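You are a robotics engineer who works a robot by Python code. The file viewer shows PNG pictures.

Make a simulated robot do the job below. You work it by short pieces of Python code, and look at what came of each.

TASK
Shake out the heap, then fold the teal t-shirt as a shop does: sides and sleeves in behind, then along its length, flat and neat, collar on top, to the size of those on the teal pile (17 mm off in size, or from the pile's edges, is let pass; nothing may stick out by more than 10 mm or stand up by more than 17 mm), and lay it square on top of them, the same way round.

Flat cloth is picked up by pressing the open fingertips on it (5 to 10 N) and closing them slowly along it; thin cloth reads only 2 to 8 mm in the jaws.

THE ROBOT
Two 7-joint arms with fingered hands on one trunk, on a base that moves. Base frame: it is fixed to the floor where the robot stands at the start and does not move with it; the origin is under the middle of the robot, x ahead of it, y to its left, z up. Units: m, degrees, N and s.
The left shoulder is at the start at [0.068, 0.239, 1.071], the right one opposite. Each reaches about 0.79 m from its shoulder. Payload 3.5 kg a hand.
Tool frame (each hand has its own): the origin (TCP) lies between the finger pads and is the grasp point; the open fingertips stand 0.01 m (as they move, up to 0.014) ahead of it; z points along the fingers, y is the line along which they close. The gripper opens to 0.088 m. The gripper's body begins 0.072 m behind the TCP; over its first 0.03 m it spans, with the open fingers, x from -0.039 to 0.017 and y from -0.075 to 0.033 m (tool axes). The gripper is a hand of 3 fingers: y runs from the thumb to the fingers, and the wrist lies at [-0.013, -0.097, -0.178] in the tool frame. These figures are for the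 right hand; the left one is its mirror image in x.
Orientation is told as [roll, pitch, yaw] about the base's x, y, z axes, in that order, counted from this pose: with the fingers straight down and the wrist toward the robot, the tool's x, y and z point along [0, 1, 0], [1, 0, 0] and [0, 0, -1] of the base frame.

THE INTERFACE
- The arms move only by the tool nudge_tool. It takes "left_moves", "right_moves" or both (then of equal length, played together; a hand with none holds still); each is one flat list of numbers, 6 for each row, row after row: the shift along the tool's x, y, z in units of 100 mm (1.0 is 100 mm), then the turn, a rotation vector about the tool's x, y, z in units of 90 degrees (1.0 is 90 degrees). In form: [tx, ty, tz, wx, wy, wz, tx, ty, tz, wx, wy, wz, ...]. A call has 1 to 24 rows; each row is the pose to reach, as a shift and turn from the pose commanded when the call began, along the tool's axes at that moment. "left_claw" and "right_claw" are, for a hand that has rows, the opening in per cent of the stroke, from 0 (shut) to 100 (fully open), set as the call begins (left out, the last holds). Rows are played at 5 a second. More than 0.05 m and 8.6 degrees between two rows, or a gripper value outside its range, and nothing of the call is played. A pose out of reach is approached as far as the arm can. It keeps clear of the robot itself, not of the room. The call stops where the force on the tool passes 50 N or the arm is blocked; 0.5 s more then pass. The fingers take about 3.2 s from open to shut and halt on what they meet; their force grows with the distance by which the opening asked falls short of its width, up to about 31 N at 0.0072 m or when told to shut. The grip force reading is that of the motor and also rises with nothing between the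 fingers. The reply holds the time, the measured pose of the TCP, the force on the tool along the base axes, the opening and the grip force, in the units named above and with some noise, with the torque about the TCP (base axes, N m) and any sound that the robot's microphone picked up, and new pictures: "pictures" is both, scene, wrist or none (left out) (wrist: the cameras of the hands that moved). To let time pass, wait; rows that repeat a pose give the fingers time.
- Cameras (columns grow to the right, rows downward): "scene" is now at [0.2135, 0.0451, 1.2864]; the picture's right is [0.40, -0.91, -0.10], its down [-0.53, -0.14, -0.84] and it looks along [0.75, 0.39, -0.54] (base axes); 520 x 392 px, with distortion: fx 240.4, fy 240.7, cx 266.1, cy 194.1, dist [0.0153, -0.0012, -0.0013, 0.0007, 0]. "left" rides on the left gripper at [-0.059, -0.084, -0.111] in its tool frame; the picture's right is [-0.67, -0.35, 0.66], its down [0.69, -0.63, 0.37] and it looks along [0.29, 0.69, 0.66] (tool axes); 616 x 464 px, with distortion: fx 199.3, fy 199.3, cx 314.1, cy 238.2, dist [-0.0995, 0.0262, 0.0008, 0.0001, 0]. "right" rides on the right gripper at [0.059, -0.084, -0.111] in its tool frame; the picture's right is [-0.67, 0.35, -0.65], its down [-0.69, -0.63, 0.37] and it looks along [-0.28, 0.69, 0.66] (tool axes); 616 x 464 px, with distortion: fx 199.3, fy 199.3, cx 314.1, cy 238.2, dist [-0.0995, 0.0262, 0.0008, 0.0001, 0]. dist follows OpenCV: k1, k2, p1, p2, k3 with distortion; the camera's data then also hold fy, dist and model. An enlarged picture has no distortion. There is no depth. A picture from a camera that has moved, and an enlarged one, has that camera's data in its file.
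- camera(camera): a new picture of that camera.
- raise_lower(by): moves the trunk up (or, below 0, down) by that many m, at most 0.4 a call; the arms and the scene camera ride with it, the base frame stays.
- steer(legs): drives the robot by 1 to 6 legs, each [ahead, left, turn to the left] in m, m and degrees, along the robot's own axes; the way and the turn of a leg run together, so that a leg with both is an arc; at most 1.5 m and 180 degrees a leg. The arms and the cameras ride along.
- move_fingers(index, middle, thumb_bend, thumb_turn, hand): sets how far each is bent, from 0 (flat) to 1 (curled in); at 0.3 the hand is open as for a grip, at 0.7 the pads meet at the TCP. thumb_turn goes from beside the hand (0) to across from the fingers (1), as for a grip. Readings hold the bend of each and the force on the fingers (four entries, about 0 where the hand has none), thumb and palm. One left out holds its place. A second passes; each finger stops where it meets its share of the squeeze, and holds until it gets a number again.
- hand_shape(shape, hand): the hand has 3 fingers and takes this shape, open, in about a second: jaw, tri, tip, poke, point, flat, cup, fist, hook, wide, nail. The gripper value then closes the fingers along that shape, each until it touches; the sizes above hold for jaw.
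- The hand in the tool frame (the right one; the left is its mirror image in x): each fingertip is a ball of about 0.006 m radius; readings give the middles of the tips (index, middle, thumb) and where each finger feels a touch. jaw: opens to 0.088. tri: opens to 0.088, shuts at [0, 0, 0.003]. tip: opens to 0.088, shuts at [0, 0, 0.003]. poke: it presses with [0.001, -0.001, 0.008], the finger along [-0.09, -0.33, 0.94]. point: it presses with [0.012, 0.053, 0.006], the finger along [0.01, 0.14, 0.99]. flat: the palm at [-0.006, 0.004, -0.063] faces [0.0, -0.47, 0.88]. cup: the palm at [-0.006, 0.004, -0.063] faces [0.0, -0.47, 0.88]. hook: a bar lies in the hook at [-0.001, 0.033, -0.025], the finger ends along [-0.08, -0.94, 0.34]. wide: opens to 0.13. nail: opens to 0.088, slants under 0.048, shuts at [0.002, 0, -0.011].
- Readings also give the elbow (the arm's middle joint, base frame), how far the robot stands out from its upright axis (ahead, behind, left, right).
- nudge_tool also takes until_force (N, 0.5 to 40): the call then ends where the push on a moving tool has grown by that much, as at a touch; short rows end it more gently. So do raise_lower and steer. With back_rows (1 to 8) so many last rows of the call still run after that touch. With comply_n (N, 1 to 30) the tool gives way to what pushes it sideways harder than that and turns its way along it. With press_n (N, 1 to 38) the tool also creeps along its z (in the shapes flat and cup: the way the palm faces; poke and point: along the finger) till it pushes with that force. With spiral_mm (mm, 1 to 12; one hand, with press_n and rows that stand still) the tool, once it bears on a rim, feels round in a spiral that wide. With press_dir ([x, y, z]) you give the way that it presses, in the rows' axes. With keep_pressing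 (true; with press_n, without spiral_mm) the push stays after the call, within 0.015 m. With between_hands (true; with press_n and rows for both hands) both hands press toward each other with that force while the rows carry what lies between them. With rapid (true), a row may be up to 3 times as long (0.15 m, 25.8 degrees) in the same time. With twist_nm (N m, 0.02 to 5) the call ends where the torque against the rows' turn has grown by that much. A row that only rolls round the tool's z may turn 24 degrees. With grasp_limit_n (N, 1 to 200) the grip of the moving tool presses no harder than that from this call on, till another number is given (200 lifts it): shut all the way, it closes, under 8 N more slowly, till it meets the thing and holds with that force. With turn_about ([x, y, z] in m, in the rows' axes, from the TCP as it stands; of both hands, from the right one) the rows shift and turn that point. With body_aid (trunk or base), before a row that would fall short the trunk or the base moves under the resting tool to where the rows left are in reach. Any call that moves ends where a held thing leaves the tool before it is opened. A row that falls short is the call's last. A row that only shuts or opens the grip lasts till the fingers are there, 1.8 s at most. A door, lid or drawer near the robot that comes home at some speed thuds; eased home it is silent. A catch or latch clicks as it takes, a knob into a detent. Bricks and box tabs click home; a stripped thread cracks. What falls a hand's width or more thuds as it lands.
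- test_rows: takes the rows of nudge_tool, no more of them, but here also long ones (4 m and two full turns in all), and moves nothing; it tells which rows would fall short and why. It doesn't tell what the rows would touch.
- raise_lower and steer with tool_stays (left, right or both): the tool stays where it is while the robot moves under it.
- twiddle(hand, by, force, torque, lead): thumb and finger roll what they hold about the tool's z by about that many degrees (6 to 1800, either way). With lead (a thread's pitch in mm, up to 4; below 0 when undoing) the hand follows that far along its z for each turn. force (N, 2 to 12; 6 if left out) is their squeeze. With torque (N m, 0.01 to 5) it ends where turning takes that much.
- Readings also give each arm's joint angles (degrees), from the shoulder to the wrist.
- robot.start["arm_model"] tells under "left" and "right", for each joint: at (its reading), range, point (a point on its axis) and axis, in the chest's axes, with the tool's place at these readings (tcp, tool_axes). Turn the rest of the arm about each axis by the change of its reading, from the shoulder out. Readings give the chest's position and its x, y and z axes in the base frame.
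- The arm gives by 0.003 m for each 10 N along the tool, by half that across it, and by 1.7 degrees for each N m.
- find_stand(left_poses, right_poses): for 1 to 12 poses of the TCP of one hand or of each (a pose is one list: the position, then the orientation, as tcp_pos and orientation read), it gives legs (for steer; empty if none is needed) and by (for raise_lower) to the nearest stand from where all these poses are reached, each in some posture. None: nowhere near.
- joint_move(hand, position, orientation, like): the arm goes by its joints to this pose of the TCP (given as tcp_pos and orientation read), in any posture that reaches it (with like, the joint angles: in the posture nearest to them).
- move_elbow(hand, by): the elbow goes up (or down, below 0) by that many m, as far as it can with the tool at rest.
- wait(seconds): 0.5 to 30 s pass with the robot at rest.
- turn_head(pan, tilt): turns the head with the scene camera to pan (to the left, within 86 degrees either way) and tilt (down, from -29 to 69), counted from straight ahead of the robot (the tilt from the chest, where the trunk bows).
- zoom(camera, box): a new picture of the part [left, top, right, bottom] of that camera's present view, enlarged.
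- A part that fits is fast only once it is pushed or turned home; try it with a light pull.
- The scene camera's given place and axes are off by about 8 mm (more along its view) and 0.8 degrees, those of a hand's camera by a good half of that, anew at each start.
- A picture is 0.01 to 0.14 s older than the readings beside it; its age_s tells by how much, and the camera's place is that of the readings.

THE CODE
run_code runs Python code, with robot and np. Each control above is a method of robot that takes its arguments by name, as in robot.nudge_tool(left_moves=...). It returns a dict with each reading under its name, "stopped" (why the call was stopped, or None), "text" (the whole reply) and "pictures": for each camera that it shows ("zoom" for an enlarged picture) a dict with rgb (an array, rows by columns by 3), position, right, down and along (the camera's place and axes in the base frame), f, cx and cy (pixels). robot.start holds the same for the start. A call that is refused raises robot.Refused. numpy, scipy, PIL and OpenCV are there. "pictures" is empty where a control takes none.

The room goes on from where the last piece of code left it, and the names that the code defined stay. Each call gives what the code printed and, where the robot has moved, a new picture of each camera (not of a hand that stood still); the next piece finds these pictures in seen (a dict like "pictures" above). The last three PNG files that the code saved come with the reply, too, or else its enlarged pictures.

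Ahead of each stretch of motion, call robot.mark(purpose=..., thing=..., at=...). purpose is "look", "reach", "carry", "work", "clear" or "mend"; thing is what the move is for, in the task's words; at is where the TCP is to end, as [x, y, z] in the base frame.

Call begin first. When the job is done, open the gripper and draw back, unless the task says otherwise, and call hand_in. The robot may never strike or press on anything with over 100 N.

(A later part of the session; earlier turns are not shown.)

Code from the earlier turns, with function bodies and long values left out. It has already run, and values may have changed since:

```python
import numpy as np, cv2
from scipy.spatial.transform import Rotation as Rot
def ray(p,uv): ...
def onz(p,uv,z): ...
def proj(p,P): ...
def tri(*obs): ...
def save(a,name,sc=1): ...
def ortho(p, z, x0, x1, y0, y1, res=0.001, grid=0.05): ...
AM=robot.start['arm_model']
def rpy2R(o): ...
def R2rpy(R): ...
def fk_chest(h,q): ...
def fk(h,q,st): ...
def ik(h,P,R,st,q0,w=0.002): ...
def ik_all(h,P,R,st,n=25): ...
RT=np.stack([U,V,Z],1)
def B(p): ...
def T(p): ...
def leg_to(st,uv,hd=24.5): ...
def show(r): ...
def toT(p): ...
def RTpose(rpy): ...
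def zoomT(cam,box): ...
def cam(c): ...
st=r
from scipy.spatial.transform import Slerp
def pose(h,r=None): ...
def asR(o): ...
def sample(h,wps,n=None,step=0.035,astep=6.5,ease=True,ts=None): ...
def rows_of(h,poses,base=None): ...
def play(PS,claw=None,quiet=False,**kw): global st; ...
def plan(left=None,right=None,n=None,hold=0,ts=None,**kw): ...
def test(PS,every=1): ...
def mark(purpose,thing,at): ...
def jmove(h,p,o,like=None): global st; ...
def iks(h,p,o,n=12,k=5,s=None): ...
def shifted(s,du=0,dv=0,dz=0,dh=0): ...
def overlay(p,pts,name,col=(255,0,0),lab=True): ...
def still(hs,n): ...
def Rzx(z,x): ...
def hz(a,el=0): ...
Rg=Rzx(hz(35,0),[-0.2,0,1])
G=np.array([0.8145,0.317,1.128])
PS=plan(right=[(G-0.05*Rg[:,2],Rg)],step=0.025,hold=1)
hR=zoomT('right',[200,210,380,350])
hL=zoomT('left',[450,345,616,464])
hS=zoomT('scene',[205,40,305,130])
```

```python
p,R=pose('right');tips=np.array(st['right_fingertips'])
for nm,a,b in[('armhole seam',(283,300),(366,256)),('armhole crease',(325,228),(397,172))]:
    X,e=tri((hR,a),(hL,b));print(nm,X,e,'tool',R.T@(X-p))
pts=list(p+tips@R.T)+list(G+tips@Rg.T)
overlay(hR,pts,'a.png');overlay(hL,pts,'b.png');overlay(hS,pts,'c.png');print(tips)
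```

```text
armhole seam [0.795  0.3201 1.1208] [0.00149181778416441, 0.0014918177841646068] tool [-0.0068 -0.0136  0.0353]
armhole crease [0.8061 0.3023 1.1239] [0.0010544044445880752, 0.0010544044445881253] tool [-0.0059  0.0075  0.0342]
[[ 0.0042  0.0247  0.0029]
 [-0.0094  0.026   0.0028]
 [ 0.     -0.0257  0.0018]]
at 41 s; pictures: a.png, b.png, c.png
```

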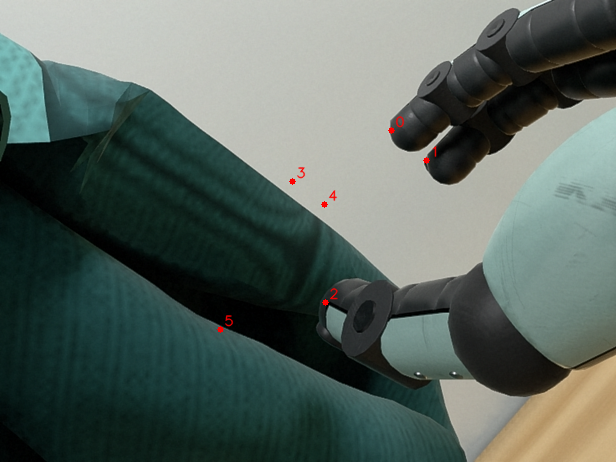

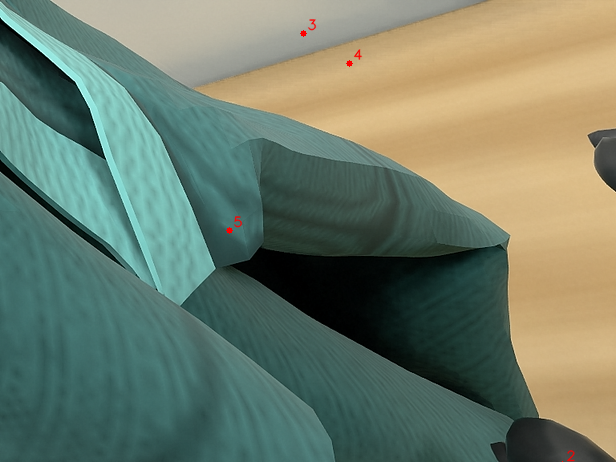

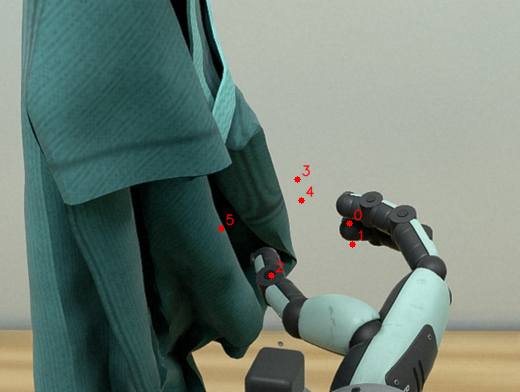

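```python
G2=G+0.003*Rg[:,2]-0.001*Rg[:,1]
r=play(plan(right=[(G2,Rg)],step=0.012),quiet=True)
r=play(still(['right'],2),claw={'right':0})
print(r['right_fingertips'])
hR=zoomT('right',[200,210,380,350]);hL=zoomT('left',[450,345,616,464]);hS=zoomT('scene',[205,40,305,130])
```

```text
t 46.5 stopped None
left T [0.7699 0.3608 1.3299] rpyT [  0.2 -45.   10.1] F [-2.9  1.6 -0.8] w 0.0 gf 31.3 ff [0.0, 0.0, 0.0, 0.0, 0.0, 0.0] q [83.0, 36.8, -51.4, 108.6, 52.7, -124.4, 115.2] elbowT [0.53 0.61 1.29]
right T [0.8168 0.3179 1.1276] rpyT [ 90.   -6.7 -55.3] F [ 1.1  1.  -0.3] w 0.0 gf 31.0 ff [0.0, 0.1, 0.0, 0.0, 0.1, 0.0] q [37.2, -0.6, -34.9, 81.6, -43.1, -60.4, 171.6] elbowT [0.42 0.09 1.04]
chestT [0.1879 0.2871 1.2792] tilt 1.8 travel [-0.354, 0.1] base [0.0665, 0.3457, 25.1]
["right joints allow a turn about the tool's z of: [30.0, -30.0]"]
[[0.0049, 0.0021, 0.0045], [-0.0101, 0.0025, 0.0043], [0.0009, -0.0088, 0.0026]]
at 47 s; pictures: scene, right, 060_zoom.png, 061_zoom.png, 062_zoom.png
```

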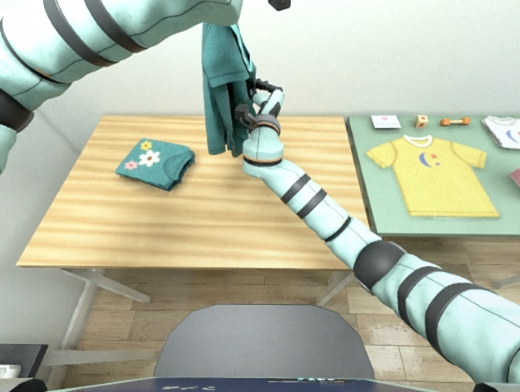

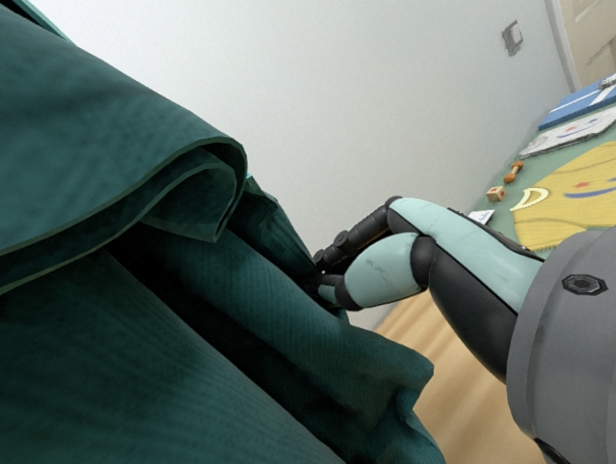

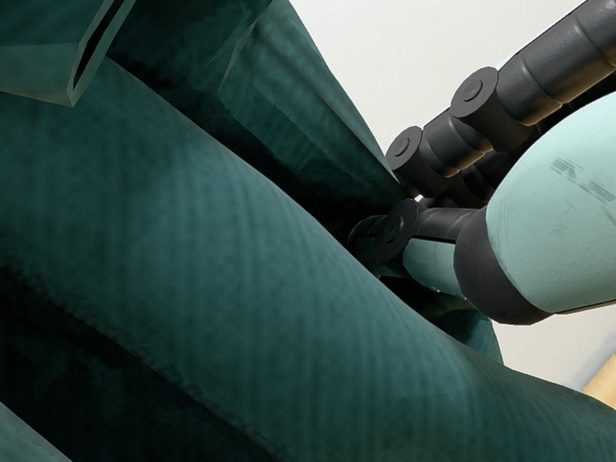

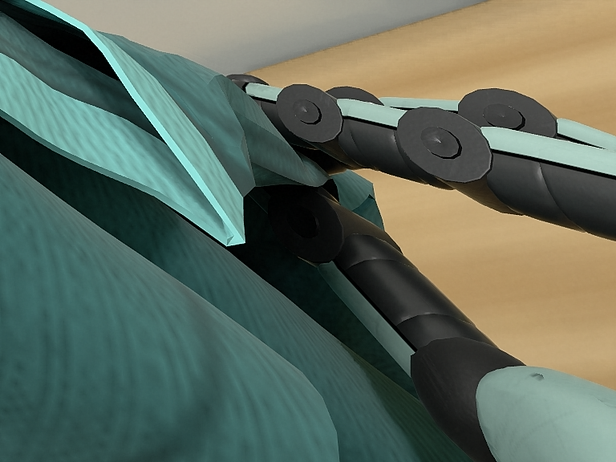

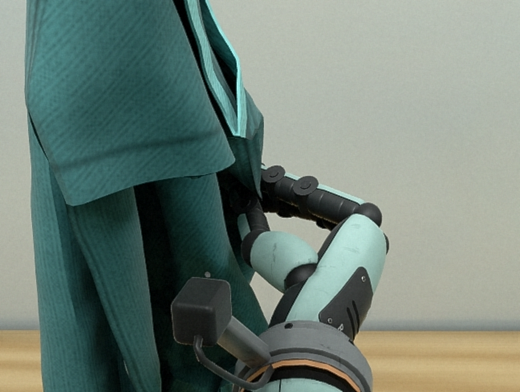

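```python
def arcplan(Lend,Rend,RL,RR,n,d1=None):
    pl,Rl=pose('left');pr,Rr=pose('right');Lend=np.array(Lend);Rend=np.array(Rend)
    a=pr-pl;b=Rend-Lend;la,lb=np.linalg.norm(a),np.linalg.norm(b)
    ax=np.cross(a,b);ang=np.arctan2(np.linalg.norm(ax),a@b);ax=ax/(np.linalg.norm(ax)+1e-12)
    sl=Slerp([0,1],Rot.from_matrix([Rl,asR(RL)]));sr=Slerp([0,1],Rot.from_matrix([Rr,asR(RR)]))
    PS={'left':[],'right':[]}
    for i in range(1,n+1):
        s=i/n;s=s-0.3*np.sin(2*np.pi*s)/(2*np.pi);s=min(s,1)
        l=pl+(Lend-pl)*s;d=Rot.from_rotvec(ax*ang*s).apply(a/la)*(la+(lb-la)*s*s)
        PS['left'].append((l,sl(s).as_matrix()));PS['right'].append((l+d,sr(s).as_matrix()))
    return PS
PS=arcplan([0.76,0.385,1.27],[0.76,0.165,1.27],[0,-45,-8],[0,-45,8],20)
test(PS)
```

```text
every row is in reach
left fingertips at the last pose, as now bent (base frame): [[0.537, 0.66, 1.269], [0.534, 0.675, 1.27], [0.529, 0.666, 1.263]]
right fingertips at the last pose, as now bent (base frame): [[0.624, 0.473, 1.269], [0.631, 0.46, 1.269], [0.619, 0.463, 1.262]]
at 49 s; pictures: scene
```

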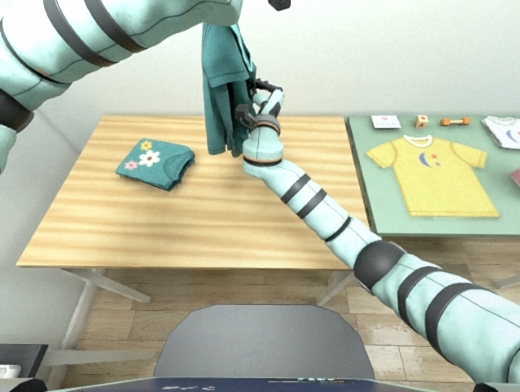

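```python
mark('work','teal t-shirt (shake out)',[0.76,0.165,1.27])
r=play(PS)
```

```text
t 53.9 stopped None
left T [0.7603 0.3849 1.2696] rpyT [ -0.2 -44.9  -7.9] F [-2.7 -1.2 -0.5] w 0.0 gf 31.3 ff [0.1, 0.1, 0.0, 0.0, 0.0, 0.1] q [72.9, 53.7, -55.2, 120.6, 38.7, -88.0, 102.4] elbowT [0.49 0.7  1.28]
right T [0.7601 0.1644 1.2698] rpyT [ -0.  -44.9   7.8] F [2.7 0.6 0.2] w 0.0 gf 30.5 ff [0.0, 0.0, 0.1, 0.0, 0.0, 0.0] q [59.5, 50.5, -38.7, 122.5, 38.2, -89.1, 89.4] elbowT [ 0.48 -0.13  1.22]
chestT [0.1877 0.2867 1.2797] tilt 1.8 travel [-0.354, 0.1] base [0.0665, 0.3457, 25.1]
["left joints allow a turn about the tool's z of: [60.0, -100.0]", "right joints allow a turn about the tool's z of: [100.0, -300.0]"]
at 54 s; pictures: scene, right, left
```

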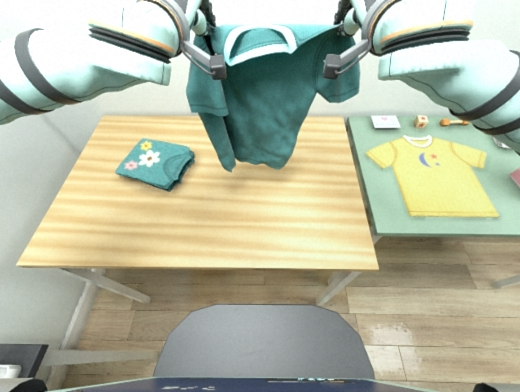

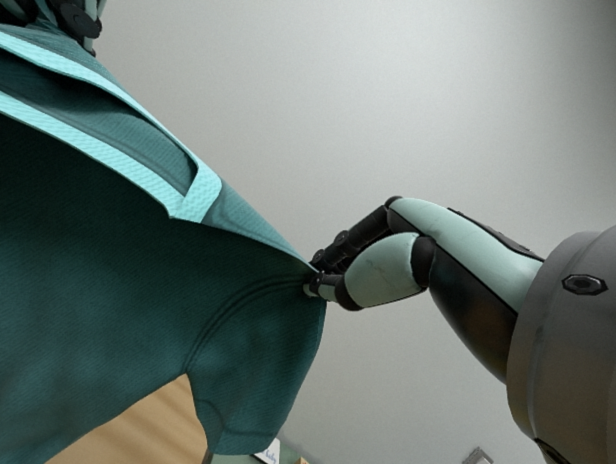

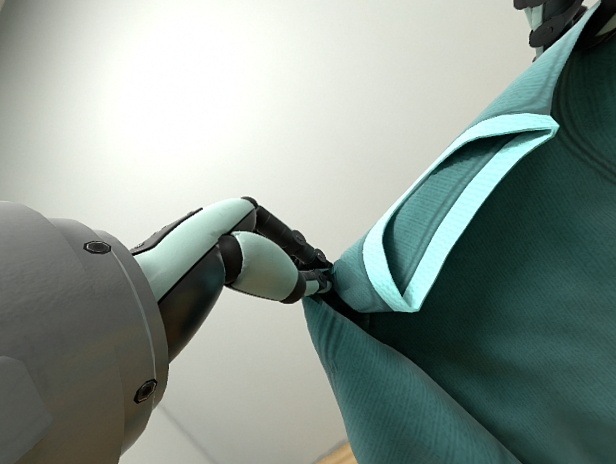

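```python
hS=zoomT('scene',[150,0,400,190]);save(hS['rgb'],'a.png',1.8)
hL=zoomT('left',[280,200,500,400]);save(hL['rgb'],'b.png',1.2)
```

```text
at 56 s; pictures: a.png, b.png
```

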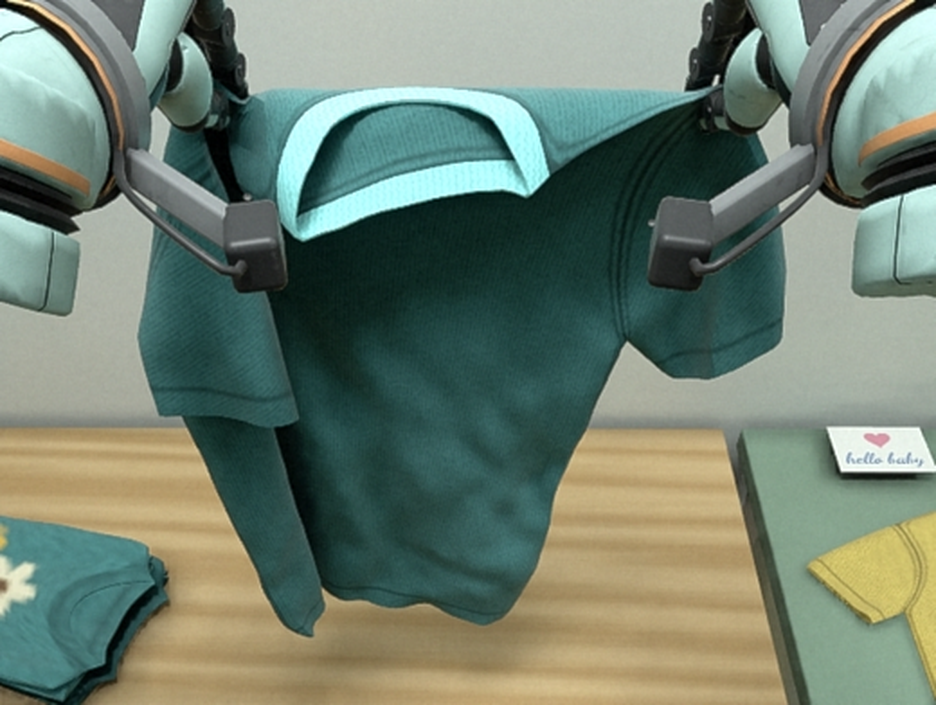

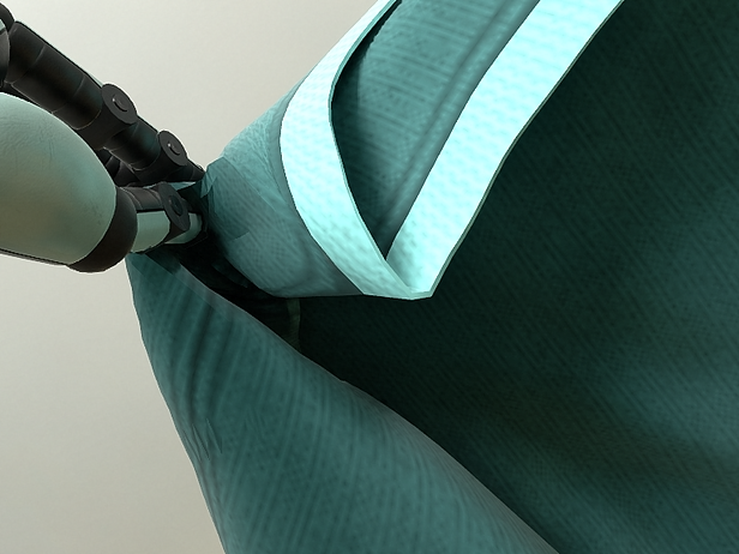

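```python
mark('work','teal t-shirt (shake out)',[0.75,0.32,1.18])
RgL=Rzx(hz(-50,-15),[0,0,-1])
Rmid=Slerp([0,1],Rot.from_matrix([pose('left')[1],RgL]))(0.55).as_matrix()
PS=plan(left=[([0.755,0.33,1.19],Rmid)],right=[([0.77,0.22,1.36],[0,-45,-5])])
print(len(PS['left']));test(PS)
PS2=plan(left=[([0.755,0.33,1.19],Rmid),([0.67,0.42,1.17],RgL)],right=[([0.77,0.22,1.36],[0,-45,-5]),([0.77,0.22,1.36],[0,-45,-5.1])]);test(PS2)
```

```text
9
every row is in reach
left fingertips at the last pose, as now bent (base frame): [[0.556, 0.609, 1.194], [0.551, 0.621, 1.183], [0.549, 0.608, 1.185]]
right fingertips at the last pose, as now bent (base frame): [[0.611, 0.528, 1.359], [0.616, 0.513, 1.359], [0.605, 0.519, 1.352]]
every row is in reach
left fingertips at the last pose, as now bent (base frame): [[0.441, 0.659, 1.175], [0.437, 0.662, 1.16], [0.435, 0.652, 1.168]]
right fingertips at the last pose, as now bent (base frame): [[0.611, 0.528, 1.359], [0.616, 0.513, 1.359], [0.605, 0.519, 1.352]]
at 56 s; pictures: scene
```

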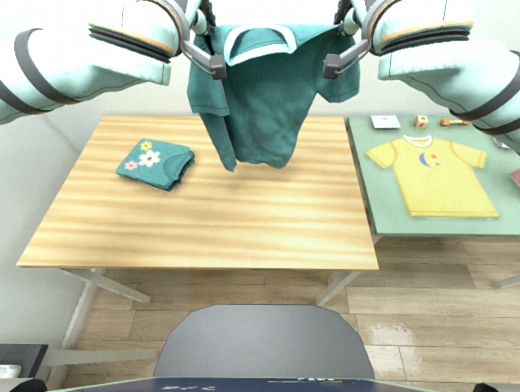

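```python
r=play(PS,quiet=True)
r=play(still(['left'],2),claw={'left':50},quiet=True)
mark('reach','teal t-shirt (left shoulder)',[0.79,0.26,1.11])
r=play(plan(left=[([0.68,0.41,1.16],RgL)],step=0.025))
st=robot.wait(seconds=1.0)
```

```text
t 62.0 stopped None
left T [0.6801 0.4104 1.1598] rpyT [-75.4   0.1  40. ] F [-2.3 -0.4 -2.2] w 0.0439 gf 0.0 ff [0.1, 0.0, 0.1, 0.0, 0.1, 0.0] q [21.2, 37.1, -27.5, 134.9, 18.1, -75.7, 147.4] elbowT [0.35 0.69 1.06]
right T [0.7698 0.2209 1.3602] rpyT [  0.  -44.9  -4.7] F [ 2.1 -1.3  0.7] w 0.0 gf 30.7 ff [0.0, 0.0, 0.0, 0.0, 0.0, 0.0] q [78.0, 32.6, -38.3, 108.7, 48.2, -120.5, 99.7] elbowT [ 0.54 -0.02  1.27]
chestT [0.1873 0.2871 1.2795] tilt 1.8 travel [-0.354, 0.1] base [0.0665, 0.3457, 25.1]
["left joints allow a turn about the tool's z of: [60.0, -50.0]"]
at 63 s; pictures: scene, right, left
```

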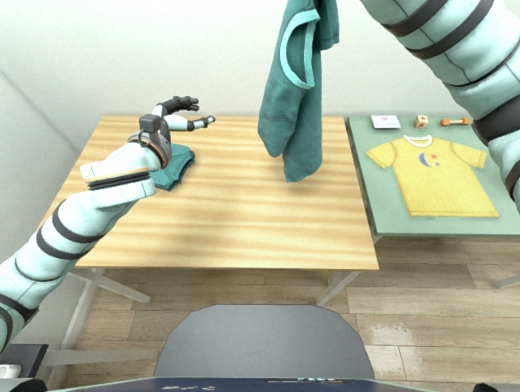

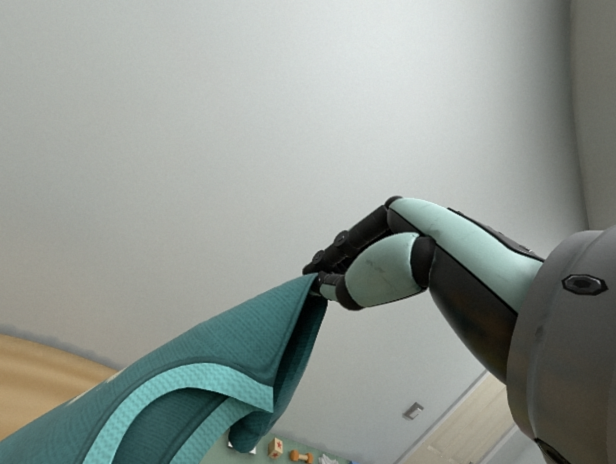

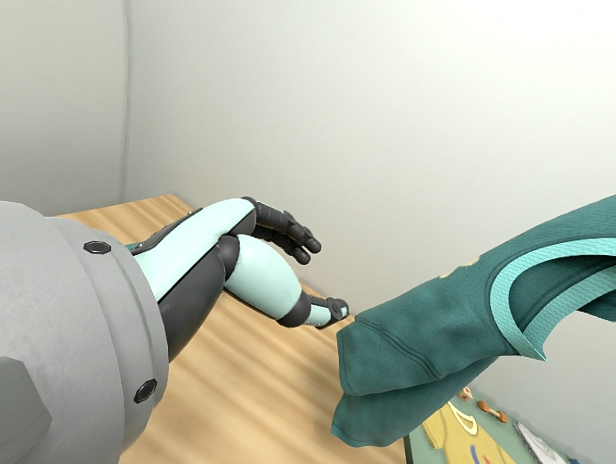

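```python
hL=zoomT('left',[320,260,560,450]);hS=zoomT('scene',[225,55,355,190]);save(hL['rgb'],'a.png',1.5);save(hS['rgb'],'b.png',1.5)
```

```text
at 64 s; pictures: a.png, b.png
```

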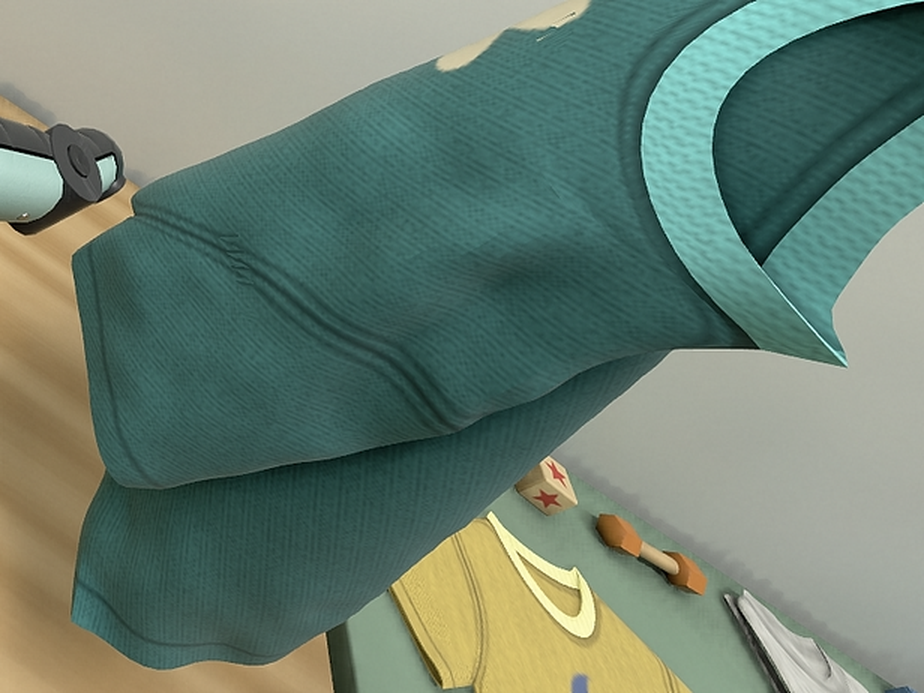

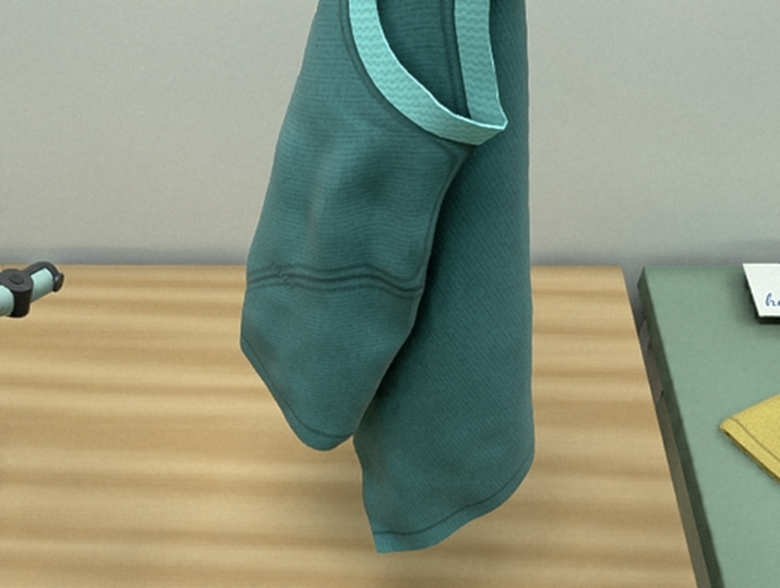

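```python
for nm,a,b in[('neck',(846,366),(507,125)),('collar base',(760,349),(475,145)),('armhole',(458,430),(420,293)),('wrinkle',(237,258),(283,275)),('slv low',(73,255),(241,345)),('slv top',(125,486),(325,449)),('hem',(72,618),(378,552)),('mid',(370,355),(352,272))]:
    print(nm,*tri((hL,np.array(a)/1.5),(hS,np.array(b)/1.5)))
show(st)
```

```text
neck [0.7173 0.194  1.1948] [0.005309748743033437, 0.0053097487430335205]
collar base [0.7187 0.2065 1.1849] [0.0046957287484144525, 0.0046957287484145505]
armhole [0.7198 0.2229 1.1038] [0.0025603340361965853, 0.0025603340361963992]
wrinkle [0.7481 0.2932 1.0907] [0.003156283094862189, 0.003156283094862194]
slv low [0.7832 0.3201 1.0093] [0.0023527119848642634, 0.002352711984864263]
slv top [0.7205 0.2683 0.985 ] [0.001996365365151263, 0.0019963653651510664]
hem [0.7191 0.2288 0.8822] [0.0017807296944847494, 0.0017807296944848336]
mid [0.7243 0.258  1.1095] [0.005302453961151065, 0.005302453961151032]
t 63.1 stopped None
left T [0.6801 0.4103 1.1599] rpyT [-75.4   0.1  39.9] F [-2.3 -0.4 -2.1] w 0.0439 gf 0.0 ff [0.1, 0.0, 0.0, 0.1, 0.1, 0.1] q [21.3, 37.1, -27.5, 134.9, 18.1, -75.8, 147.4] elbowT [0.35 0.69 1.06]
right T [0.7696 0.2208 1.3603] rpyT [  0.  -44.9  -4.7] F [ 2.1 -1.3  0.7] w 0.0 gf 31.5 ff [0.0, 0.0, 0.0, 0.1, 0.0, 0.0] q [78.0, 32.6, -38.3, 108.7, 48.2, -120.6, 99.7] elbowT [ 0.54 -0.02  1.27]
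chestT [0.1873 0.2872 1.2794] tilt 1.8 travel [-0.354, 0.1] base [0.0665, 0.3457, 25.1]
at 64 s; pictures: none, as the robot has not moved
```

```python
def track(h,poses,s=None,q0=None):
    s=s or st;q=np.array(q0 if q0 is not None else s[h+'_joint angles']);rg=np.array(AM[h]['range']);worst=0;mm=999
    for p,R in poses:
        q,e,a=ik(h,B(p),RT@R,s,q,w=0.02);worst=max(worst,e);mm=min(mm,(q-rg[:,0]).min(),(rg[:,1]-q).min())
    return q.round(),round(worst,4),round(mm),T(fk(h,q,s)[2][3]).round(2),T(fk(h,q,s)[2][6]).round(2)
for P,o in[([0.70,0.22,1.33],[0,-10,-80]),([0.68,0.20,1.33],[0,-25,-80]),([0.70,0.25,1.33],[25,-10,-80]),([0.72,0.25,1.33],[40,-20,-80]),([0.72,0.25,1.33],[-30,-20,-80])]:
    PS=plan(right=[(P,o)]);print(P,o,track('right',PS['right']));test(PS)
for a in(10,0,-15):
    print(a);iks('left',[0.68,0.28,1.08],Rzx(hz(a,-10),[0,0,-1]),10,2)
```

```text
[0.7, 0.22, 1.33] [0, -10, -80] (array([  84.,  -23.,   12.,   72.,   -7., -164.,  121.]), np.float64(0.0233), 0, array([0.48, 0.24, 1.24]), array([0.65, 0.3 , 1.43]))
right hand would fall short: row 16 (row 16: joint 5, 7 at its end (1 is at the shoulder); short by 0.005 m and 5.0 degrees; another posture of the arm reaches the last pose; with body_aid the robot looks for a place from which the rows are in reach)
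right fingertips at the last pose, as now bent (base frame): [[0.551, 0.493, 1.327], [0.539, 0.485, 1.326], [0.541, 0.496, 1.327]]
[0.68, 0.2, 1.33] [0, -25, -80] (array([  76.,  -23.,    1.,   78.,  -19., -164.,  114.]), np.float64(0.0115), 0, array([0.47, 0.23, 1.2 ]), array([0.63, 0.31, 1.4 ]))
right hand would fall short: row 15 (row 15: joint 5, 7 at its end (1 is at the shoulder); short by 0.006 m and 5.0 degrees; the last pose is in reach with the trunk moved by -0.05 m; with body_aid the robot looks for a place from which the rows are in reach)
right fingertips at the last pose, as now bent (base frame): [[0.541, 0.466, 1.328], [0.53, 0.457, 1.327], [0.532, 0.469, 1.325]]
[0.7, 0.25, 1.33] [25, -10, -80] (array([  74.,  -23.,   -4.,   88.,    4., -164.,  141.]), np.float64(0.0097), 0, array([0.47, 0.23, 1.2 ]), array([0.6 , 0.31, 1.41]))
every row is in reach
right fingertips at the last pose, as now bent (base frame): [[0.539, 0.521, 1.329], [0.529, 0.513, 1.323], [0.53, 0.524, 1.326]]
[0.72, 0.25, 1.33] [40, -20, -80] (array([  73.,  -19.,  -11.,   86.,    7., -164.,  150.]), np.float64(0.0), 0, array([0.48, 0.21, 1.19]), array([0.61, 0.32, 1.4 ]))
right hand would fall short: row 13 (row 13: the arm would meet the robot's body; short by 0.004 m and 4.0 degrees; the last pose is in reach with the trunk moved by -0.05 m; with body_aid the robot looks for a place from which the rows are in reach)
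right fingertips at the last pose, as now bent (base frame): [[0.557, 0.529, 1.331], [0.55, 0.521, 1.322], [0.549, 0.532, 1.325]]
[0.72, 0.25, 1.33] [-30, -20, -80] (array([ 127.,  -15.,  147.,   17., -102., -164.,  148.]), np.float64(0.0158), 0, array([0.47, 0.24, 1.39]), array([0.7 , 0.35, 1.43]))
right hand would fall short: row 13, 14, 15, 16, 17, 18, 19 (row 13: the arm would meet the robot's body; short by 0.004 m and 6.0 degrees; no clear posture reaches the last pose from here; it does with the base 0.141 m ahead and 0.141 to the left; with body_aid the robot looks for a place from which the rows are in reach)
right fingertips at the last pose, as now bent (base frame): [[0.556, 0.526, 1.325], [0.544, 0.521, 1.331], [0.547, 0.531, 1.326]]
10
   3 [ 109.  -11. -124.   74. -161.  141.    1.] [0.49 0.34 1.31]
   2 [ 31. -21. -42.  73.  51. 133. -70.] [0.36 0.39 1.05]
0
   1 [ 127.  -22. -140.   84. -123.  102.   32.] [0.43 0.29 1.36]
   0 [  20.  -21.  -41.   84.  -49. -109. -172.] [0.32 0.39 1.02]
-15
   24 [ 31.   1. -56.  99.  82. 120. -66.] [0.39 0.49 1.02]
   20 [ 27.  -3. -53.  98.  81. 112. -65.] [0.36 0.48 1.01]
at 64 s; pictures: scene
```

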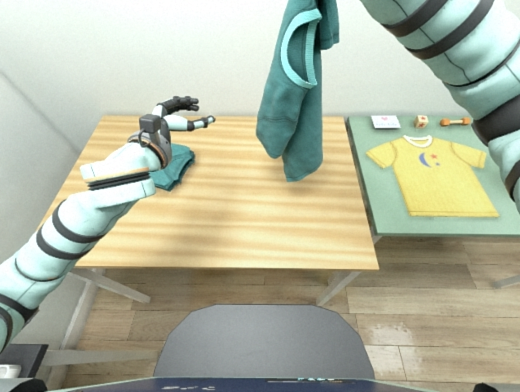

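```python
for P,o in[([0.72,0.24,1.29],[0,-5,-35]),([0.72,0.24,1.29],[10,-5,-45]),([0.70,0.26,1.29],[0,0,-45])]:
    PS=plan(right=[(P,o)]);print(P,o,track('right',PS['right']));test(PS)
```

```text
[0.72, 0.24, 1.29] [0, -5, -35] (array([  79.,  -23.,   12.,   85.,   19., -164.,  100.]), np.float64(0.0024), 0, array([0.48, 0.23, 1.21]), array([0.65, 0.27, 1.42]))
every row is in reach
right fingertips at the last pose, as now bent (base frame): [[0.558, 0.522, 1.287], [0.556, 0.508, 1.286], [0.549, 0.518, 1.287]]
[0.72, 0.24, 1.29] [10, -5, -45] (array([  76.,  -23.,   10.,   89.,   19., -164.,  112.]), np.float64(0.0025), 0, array([0.48, 0.23, 1.2 ]), array([0.64, 0.27, 1.41]))
every row is in reach
right fingertips at the last pose, as now bent (base frame): [[0.559, 0.522, 1.288], [0.554, 0.509, 1.285], [0.549, 0.519, 1.287]]
[0.7, 0.26, 1.29] [0, 0, -45] (array([  74.,  -23.,    3.,   89.,   19., -164.,  109.]), np.float64(0.0149), 0, array([0.47, 0.23, 1.19]), array([0.63, 0.29, 1.4 ]))
every row is in reach
right fingertips at the last pose, as now bent (base frame): [[0.532, 0.532, 1.287], [0.527, 0.519, 1.286], [0.523, 0.529, 1.288]]
at 64 s; pictures: scene
```

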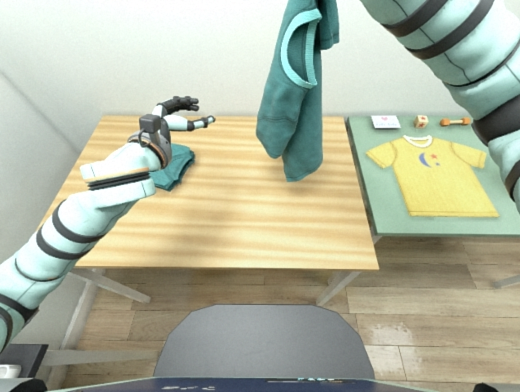

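```python
mark('work','teal t-shirt (shake out)',[0.72,0.25,1.29])
r=play(plan(right=[([0.72,0.25,1.29],[10,-5,-45])]))
st=robot.wait(seconds=1.0)
save(cam('left')['rgb'],'a.png')
```

```text
t 67.6 stopped None
left T [0.68   0.4109 1.1599] rpyT [-75.4   0.1  39.9] F [-3.3 -0.4 -2.8] w 0.0439 gf 0.1 ff [0.0, 0.1, 0.0, 0.1, 0.1, 0.0] q [21.3, 37.1, -27.5, 134.9, 18.2, -75.7, 147.4] elbowT [0.35 0.69 1.06]
right T [0.7207 0.2511 1.2905] rpyT [ 10.   -5.1 -45. ] F [2.1 1.  0.8] w 0.0 gf 31.5 ff [0.1, 0.0, 0.0, 0.0, 0.0, 0.2] q [135.9, 34.2, -110.5, 88.0, 126.2, -97.1, 150.0] elbowT [0.46 0.06 1.52]
chestT [0.1871 0.2877 1.2793] tilt 1.8 travel [-0.354, 0.1] base [0.0665, 0.3457, 25.1]
["right joints allow a turn about the tool's z of: [40.0, -180.0]"]
at 69 s; pictures: scene, right, a.png
```

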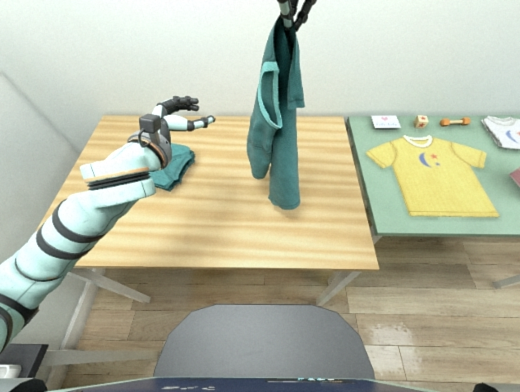

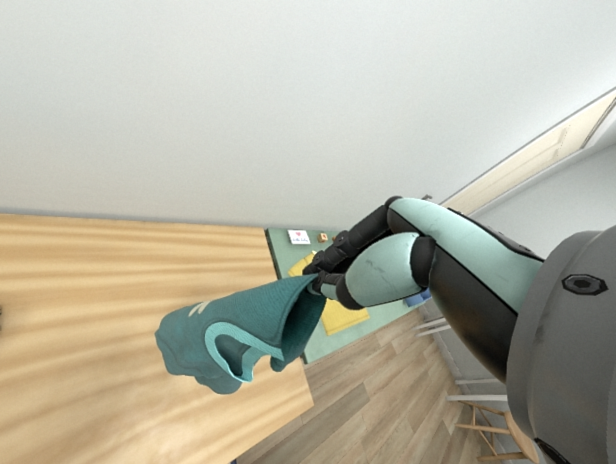

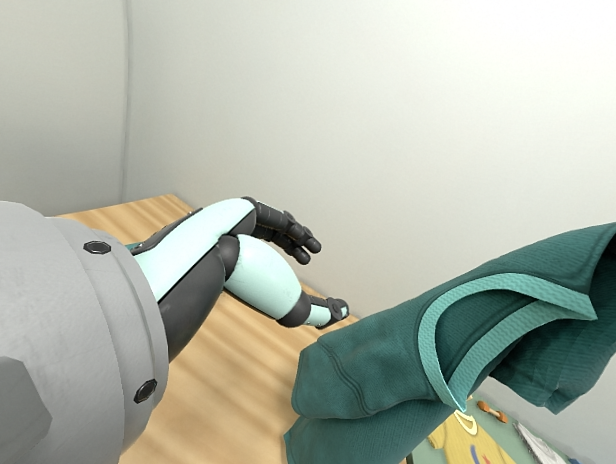

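```python
hL=zoomT('left',[270,290,490,464]);hS=zoomT('scene',[215,100,325,215]);hR=zoomT('right',[145,300,275,405]);save(hL['rgb'],'a.png',1.5);save(hS['rgb'],'b.png',1.5);save(hR['rgb'],'c.png',1.5)
```

```text
at 69 s; pictures: a.png, b.png, c.png
```

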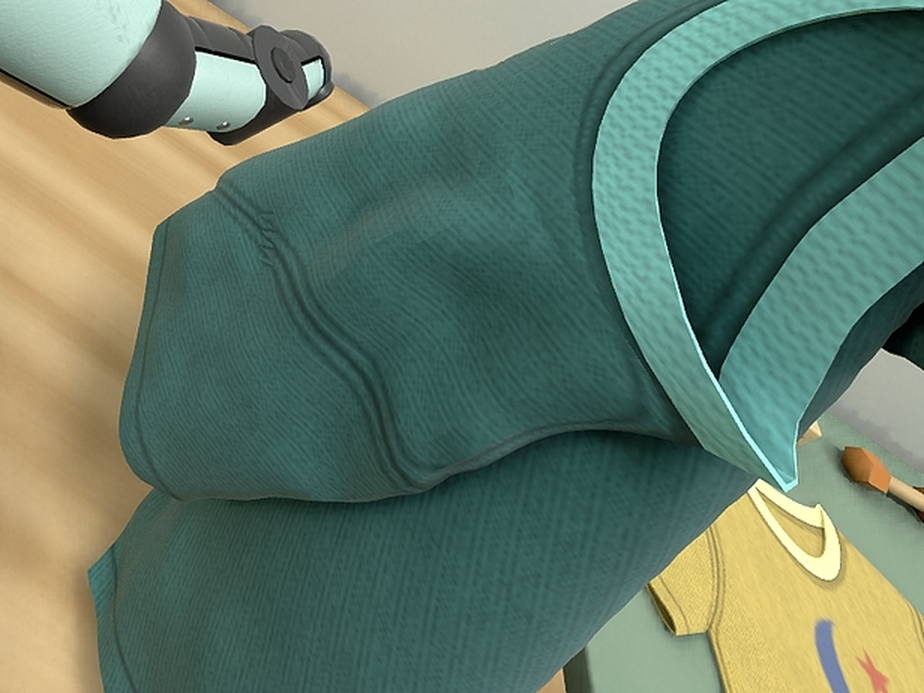

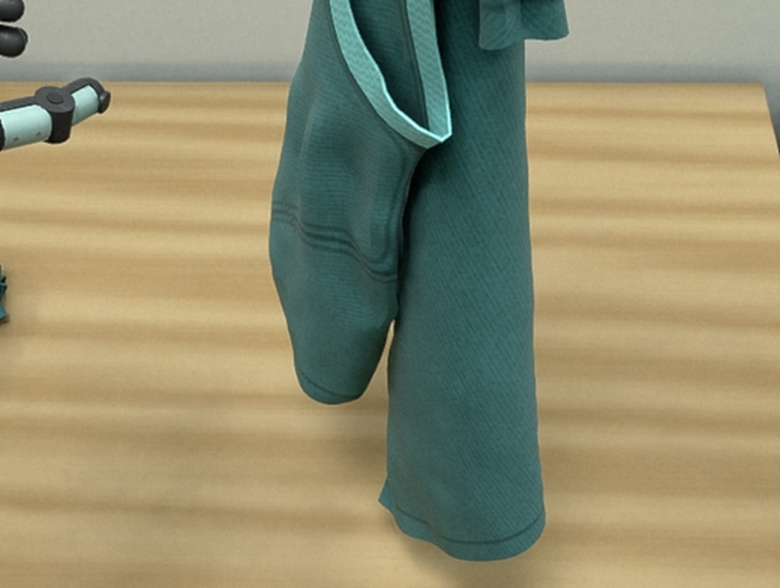

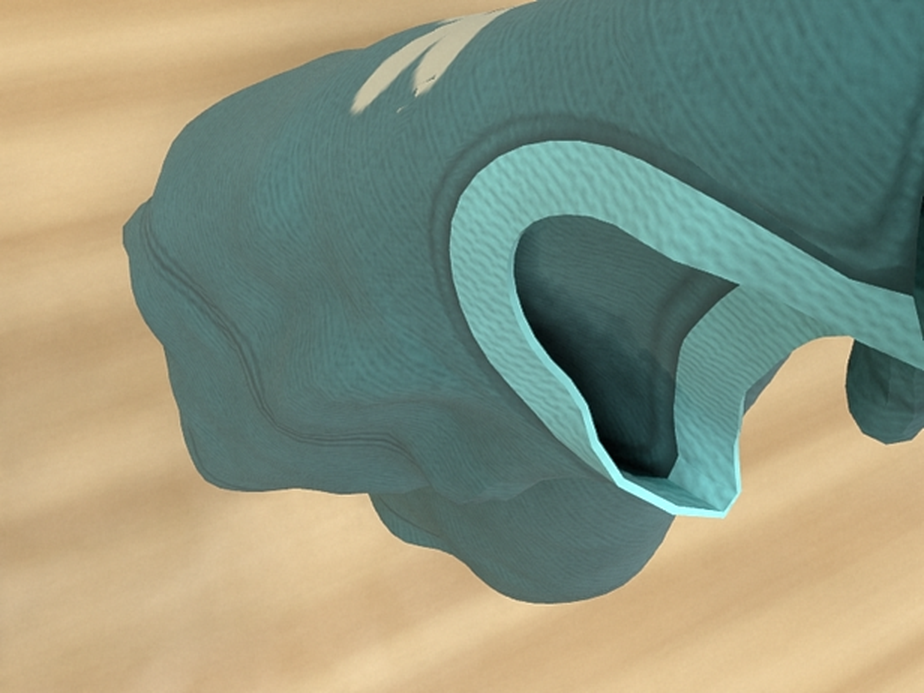

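```python
d=lambda a:np.array(a)/1.5
print('neck',*tri((hL,d((793,489))),(hR,d((724,516)))),*tri((hL,d((793,489))),(hS,d((447,141)))))
print('armhole',*tri((hL,d((420,488))),(hR,d((440,490)))),*tri((hL,d((420,488))),(hS,d((399,280)))))
print('wrinkle',*tri((hL,d((268,238))),(hR,d((180,285)))),*tri((hL,d((268,238))),(hS,d((288,218)))))
print('hem',*tri((hL,d((88,572))),(hS,d((378,503)))))
# seam curve: match left-view points to the right-view polyline
def match(p1,uv,p2,poly):
    poly=np.array(poly,float);pts=np.concatenate([np.linspace(poly[i],poly[i+1],30) for i in range(len(poly)-1)])
    res=[tri((p1,uv),(p2,q)) for q in pts];i=int(np.argmin([r[1][0] for r in res]));return res[i][0],round(res[i][1][0],4),pts[i]
polyR=d([(140,240),(180,285),(225,330),(245,380),(275,425),(330,441),(390,442),(415,465),(440,490)])
for uv in[(300,310),(345,365),(375,400),(390,450),(420,488)]: print(uv,match(hL,d(uv),hR,polyR))
print('body tube edge', ray(hS,d((532,330))),ray(hS,d((398,330))),hS['position'])
```

```text
neck [0.6571 0.26   1.1404] [0.0024792552729569024, 0.0024792552729570923] [0.66   0.2621 1.1419] [0.0022355910264278125, 0.0022355910264276416]
armhole [0.674  0.2863 1.0536] [0.0030734670582356974, 0.0030734670582354927] [0.6767 0.2786 1.0474] [0.0007940779312019732, 0.0007940779312017156]
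wrinkle [0.7354 0.3303 1.0265] [0.003506527440269651, 0.003506527440269707] [0.7255 0.332  1.0376] [0.0008766469849616565, 0.0008766469849616011]
hem [0.7039 0.2869 0.8142] [0.0004264907215342139, 0.00042649072153433094]
(300, 310) (array([0.7052, 0.3193, 1.0418]), 0.0, array([175.0575, 270.9195]))
(345, 365) (array([0.6928, 0.3062, 1.0491]), 0.0001, array([226.8966, 294.1149]))
(375, 400) (array([0.6881, 0.2963, 1.0502]), 0.0, array([262.2989, 296.7816]))
(390, 450) (array([0.6793, 0.29  , 1.0488]), 0.0, array([285.2874, 318.6207]))
(420, 488) (array([0.674 , 0.2863, 1.0536]), 0.0031, array([293.3333, 326.6667]))
body tube edge [[ 0.6421 -0.1244 -0.7565]] [[ 0.6464 -0.0177 -0.7628]] [0.2911 0.2887 1.4686]
at 69 s; pictures: none, as the robot has not moved
```

```python
print(onz(hR,d([(370,495),(450,555),(550,603),(640,570),(670,520)]),0.82))
def tst(PS):
    n=len(next(iter(PS.values())));idx=sorted(set(list(np.linspace(0,n-1,min(n,24)).astype(int))))
    r=robot.test_rows(**{h+'_moves':rows_of(h,[PS[h][i] for i in idx]) for h in PS});return ' | '.join(l[:170] for l in r['text'].split('\n') if 'fingertips' not in l)
for P,o in[([0.72,0.27,1.29],[10,-5,-75]),([0.72,0.30,1.29],[10,-5,-75]),([0.70,0.30,1.29],[20,-5,-75]),([0.70,0.27,1.29],[20,-5,-85])]:
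    print(P,o,tst(plan(right=[(P,o)])))
for a,el,ro in[(-30,0,0),(-20,0,0),(-20,-25,0),(-20,0,20),(-10,-25,20),(-20,15,0)]:
    Rg=Rzx(hz(a,el),[0,0,-1])@Rot.from_euler('z',-ro,degrees=True).as_matrix();G=np.array([0.69,0.32,1.05])
    PS=plan(left=[(G-0.06*Rg[:,2],Rg),(G,Rg)]);print(a,el,ro,Rg[:,1],track('left',PS['left'])[:3],tst(PS))
```

```text
[[0.6799 0.2724 0.82  ]
 [0.6514 0.249  0.82  ]
 [0.623  0.2182 0.82  ]
 [0.6196 0.1858 0.82  ]
 [0.6308 0.1722 0.82  ]]
[0.72, 0.27, 1.29] [10, -5, -75] every row is in reach
[0.72, 0.3, 1.29] [10, -5, -75] right hand would fall short: row 7 (row 7: the arm would meet the robot's body; short by 0.005 m and 3.0 degrees; another posture of the arm reaches the last pose; with b
[0.7, 0.3, 1.29] [20, -5, -75] every row is in reach
[0.7, 0.27, 1.29] [20, -5, -85] right hand would fall short: row 9 (row 9: the arm would meet the robot's body; short by 0.003 m and 4.0 degrees; another posture of the arm reaches the last pose; with b
-30 0 0 [0.5   0.866 0.   ] (array([  6.,  -1., -37., 103., -57., -57., 172.]), np.float64(0.0), 0) every row is in reach
-20 0 0 [0.342  0.9397 0.    ] (array([ -4., -23., -26.,  97., -86., -45., 172.]), np.float64(0.0001), 0) left hand would fall short: row 7, 8, 9 (row 7: the arm would meet the robot's body; short by 0.012 m and 3.0 degrees; another posture of the arm reaches the last pose; w
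-20 -25 0 [0.342  0.9397 0.    ] (array([  22.,    0.,  -44.,  106.,  -16., -106.,  166.]), np.float64(0.0), 6) every row is in reach
-20 0 20 [ 0.3214  0.883  -0.342 ] (array([ -1., -20., -30., 102., -58., -57., 172.]), np.float64(0.0), 0) left hand would fall short: row 8, 9, 10, 11 (row 8: the arm would meet the robot's body; short by 0.008 m and 4.0 degrees; another posture of the arm reaches the last po
-10 -25 20 [ 0.0208  0.9505 -0.31  ] (array([  16.,  -23.,  -29.,   99.,  -31., -105.,  172.]), np.float64(0.0), 0) left hand would fall short: row 9, 10, 11, 12, 13 (row 9: the arm would meet the robot's body; short by 0.014 m and 6.0 degrees; another posture of the arm reaches the la
-20 15 0 [0.342  0.9397 0.    ] (array([ -6., -23., -24., 100., -88., -33., 172.]), np.float64(0.0052), 0) left hand would fall short: row 6, 7, 8, 9, 10, 11 (row 6: joint 7 at its end (1 is at the shoulder); short by 0.006 m and 2.0 degrees; another posture of the arm reaches
at 69 s; pictures: scene
```

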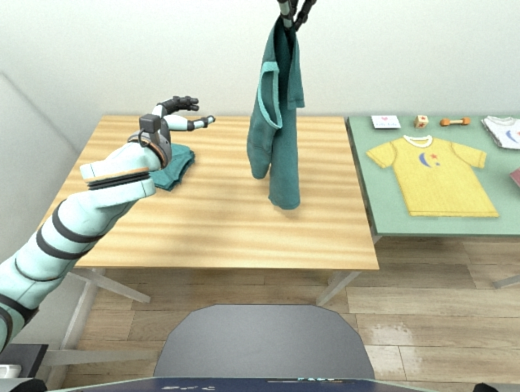

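```python
mark('reach','teal t-shirt (left shoulder)',[0.71,0.32,1.05])
Rg=Rzx(hz(-22,-22),[0,0,-1]);G=np.array([0.697,0.325,1.052])
PS=plan(left=[(G-0.06*Rg[:,2],Rg)],right=[([0.72,0.27,1.29],[10,-5,-75])],n=11,hold=4);print(tst(PS))
r=play(PS,claw={'left':55})
hL=zoomT('left',[260,230,460,400]);hS=zoomT('scene',[200,100,310,215]);hR=zoomT('right',[145,300,275,405]);save(hL['rgb'],'a.png',1.5);save(hS['rgb'],'b.png',1.5);save(hR['rgb'],'c.png',1.5)
```

```text
every row is in reach
t 71.7 stopped None
left T [0.6451 0.3454 1.074 ] rpyT [-67.7   0.2  67.9] F [-3.   1.5 -0.9] w 0.0471 gf 0.1 ff [0.0, 0.1, 0.1, 0.0, 0.0, 0.1] q [10.7, 0.5, -43.8, 121.0, -23.3, -100.9, 156.0] elbowT [0.29 0.51 0.98]
right T [0.7197 0.2695 1.2898] rpyT [  9.9  -5.  -75.1] F [ 1.8 -0.5  0.8] w 0.0 gf 31.3 ff [0.0, 0.0, 0.0, 0.1, 0.0, 0.1] q [138.5, 15.1, -122.4, 63.3, 156.8, -116.2, 170.2] elbowT [0.46 0.16 1.5 ]
chestT [0.1869 0.2871 1.2793] tilt 1.8 travel [-0.354, 0.1] base [0.0665, 0.3457, 25.1]
["left joints allow a turn about the tool's z of: [280.0, -10.0]", "right joints allow a turn about the tool's z of: [0.0, -210.0]"]
at 72 s; pictures: scene, right, left, a.png, b.png, c.png
```

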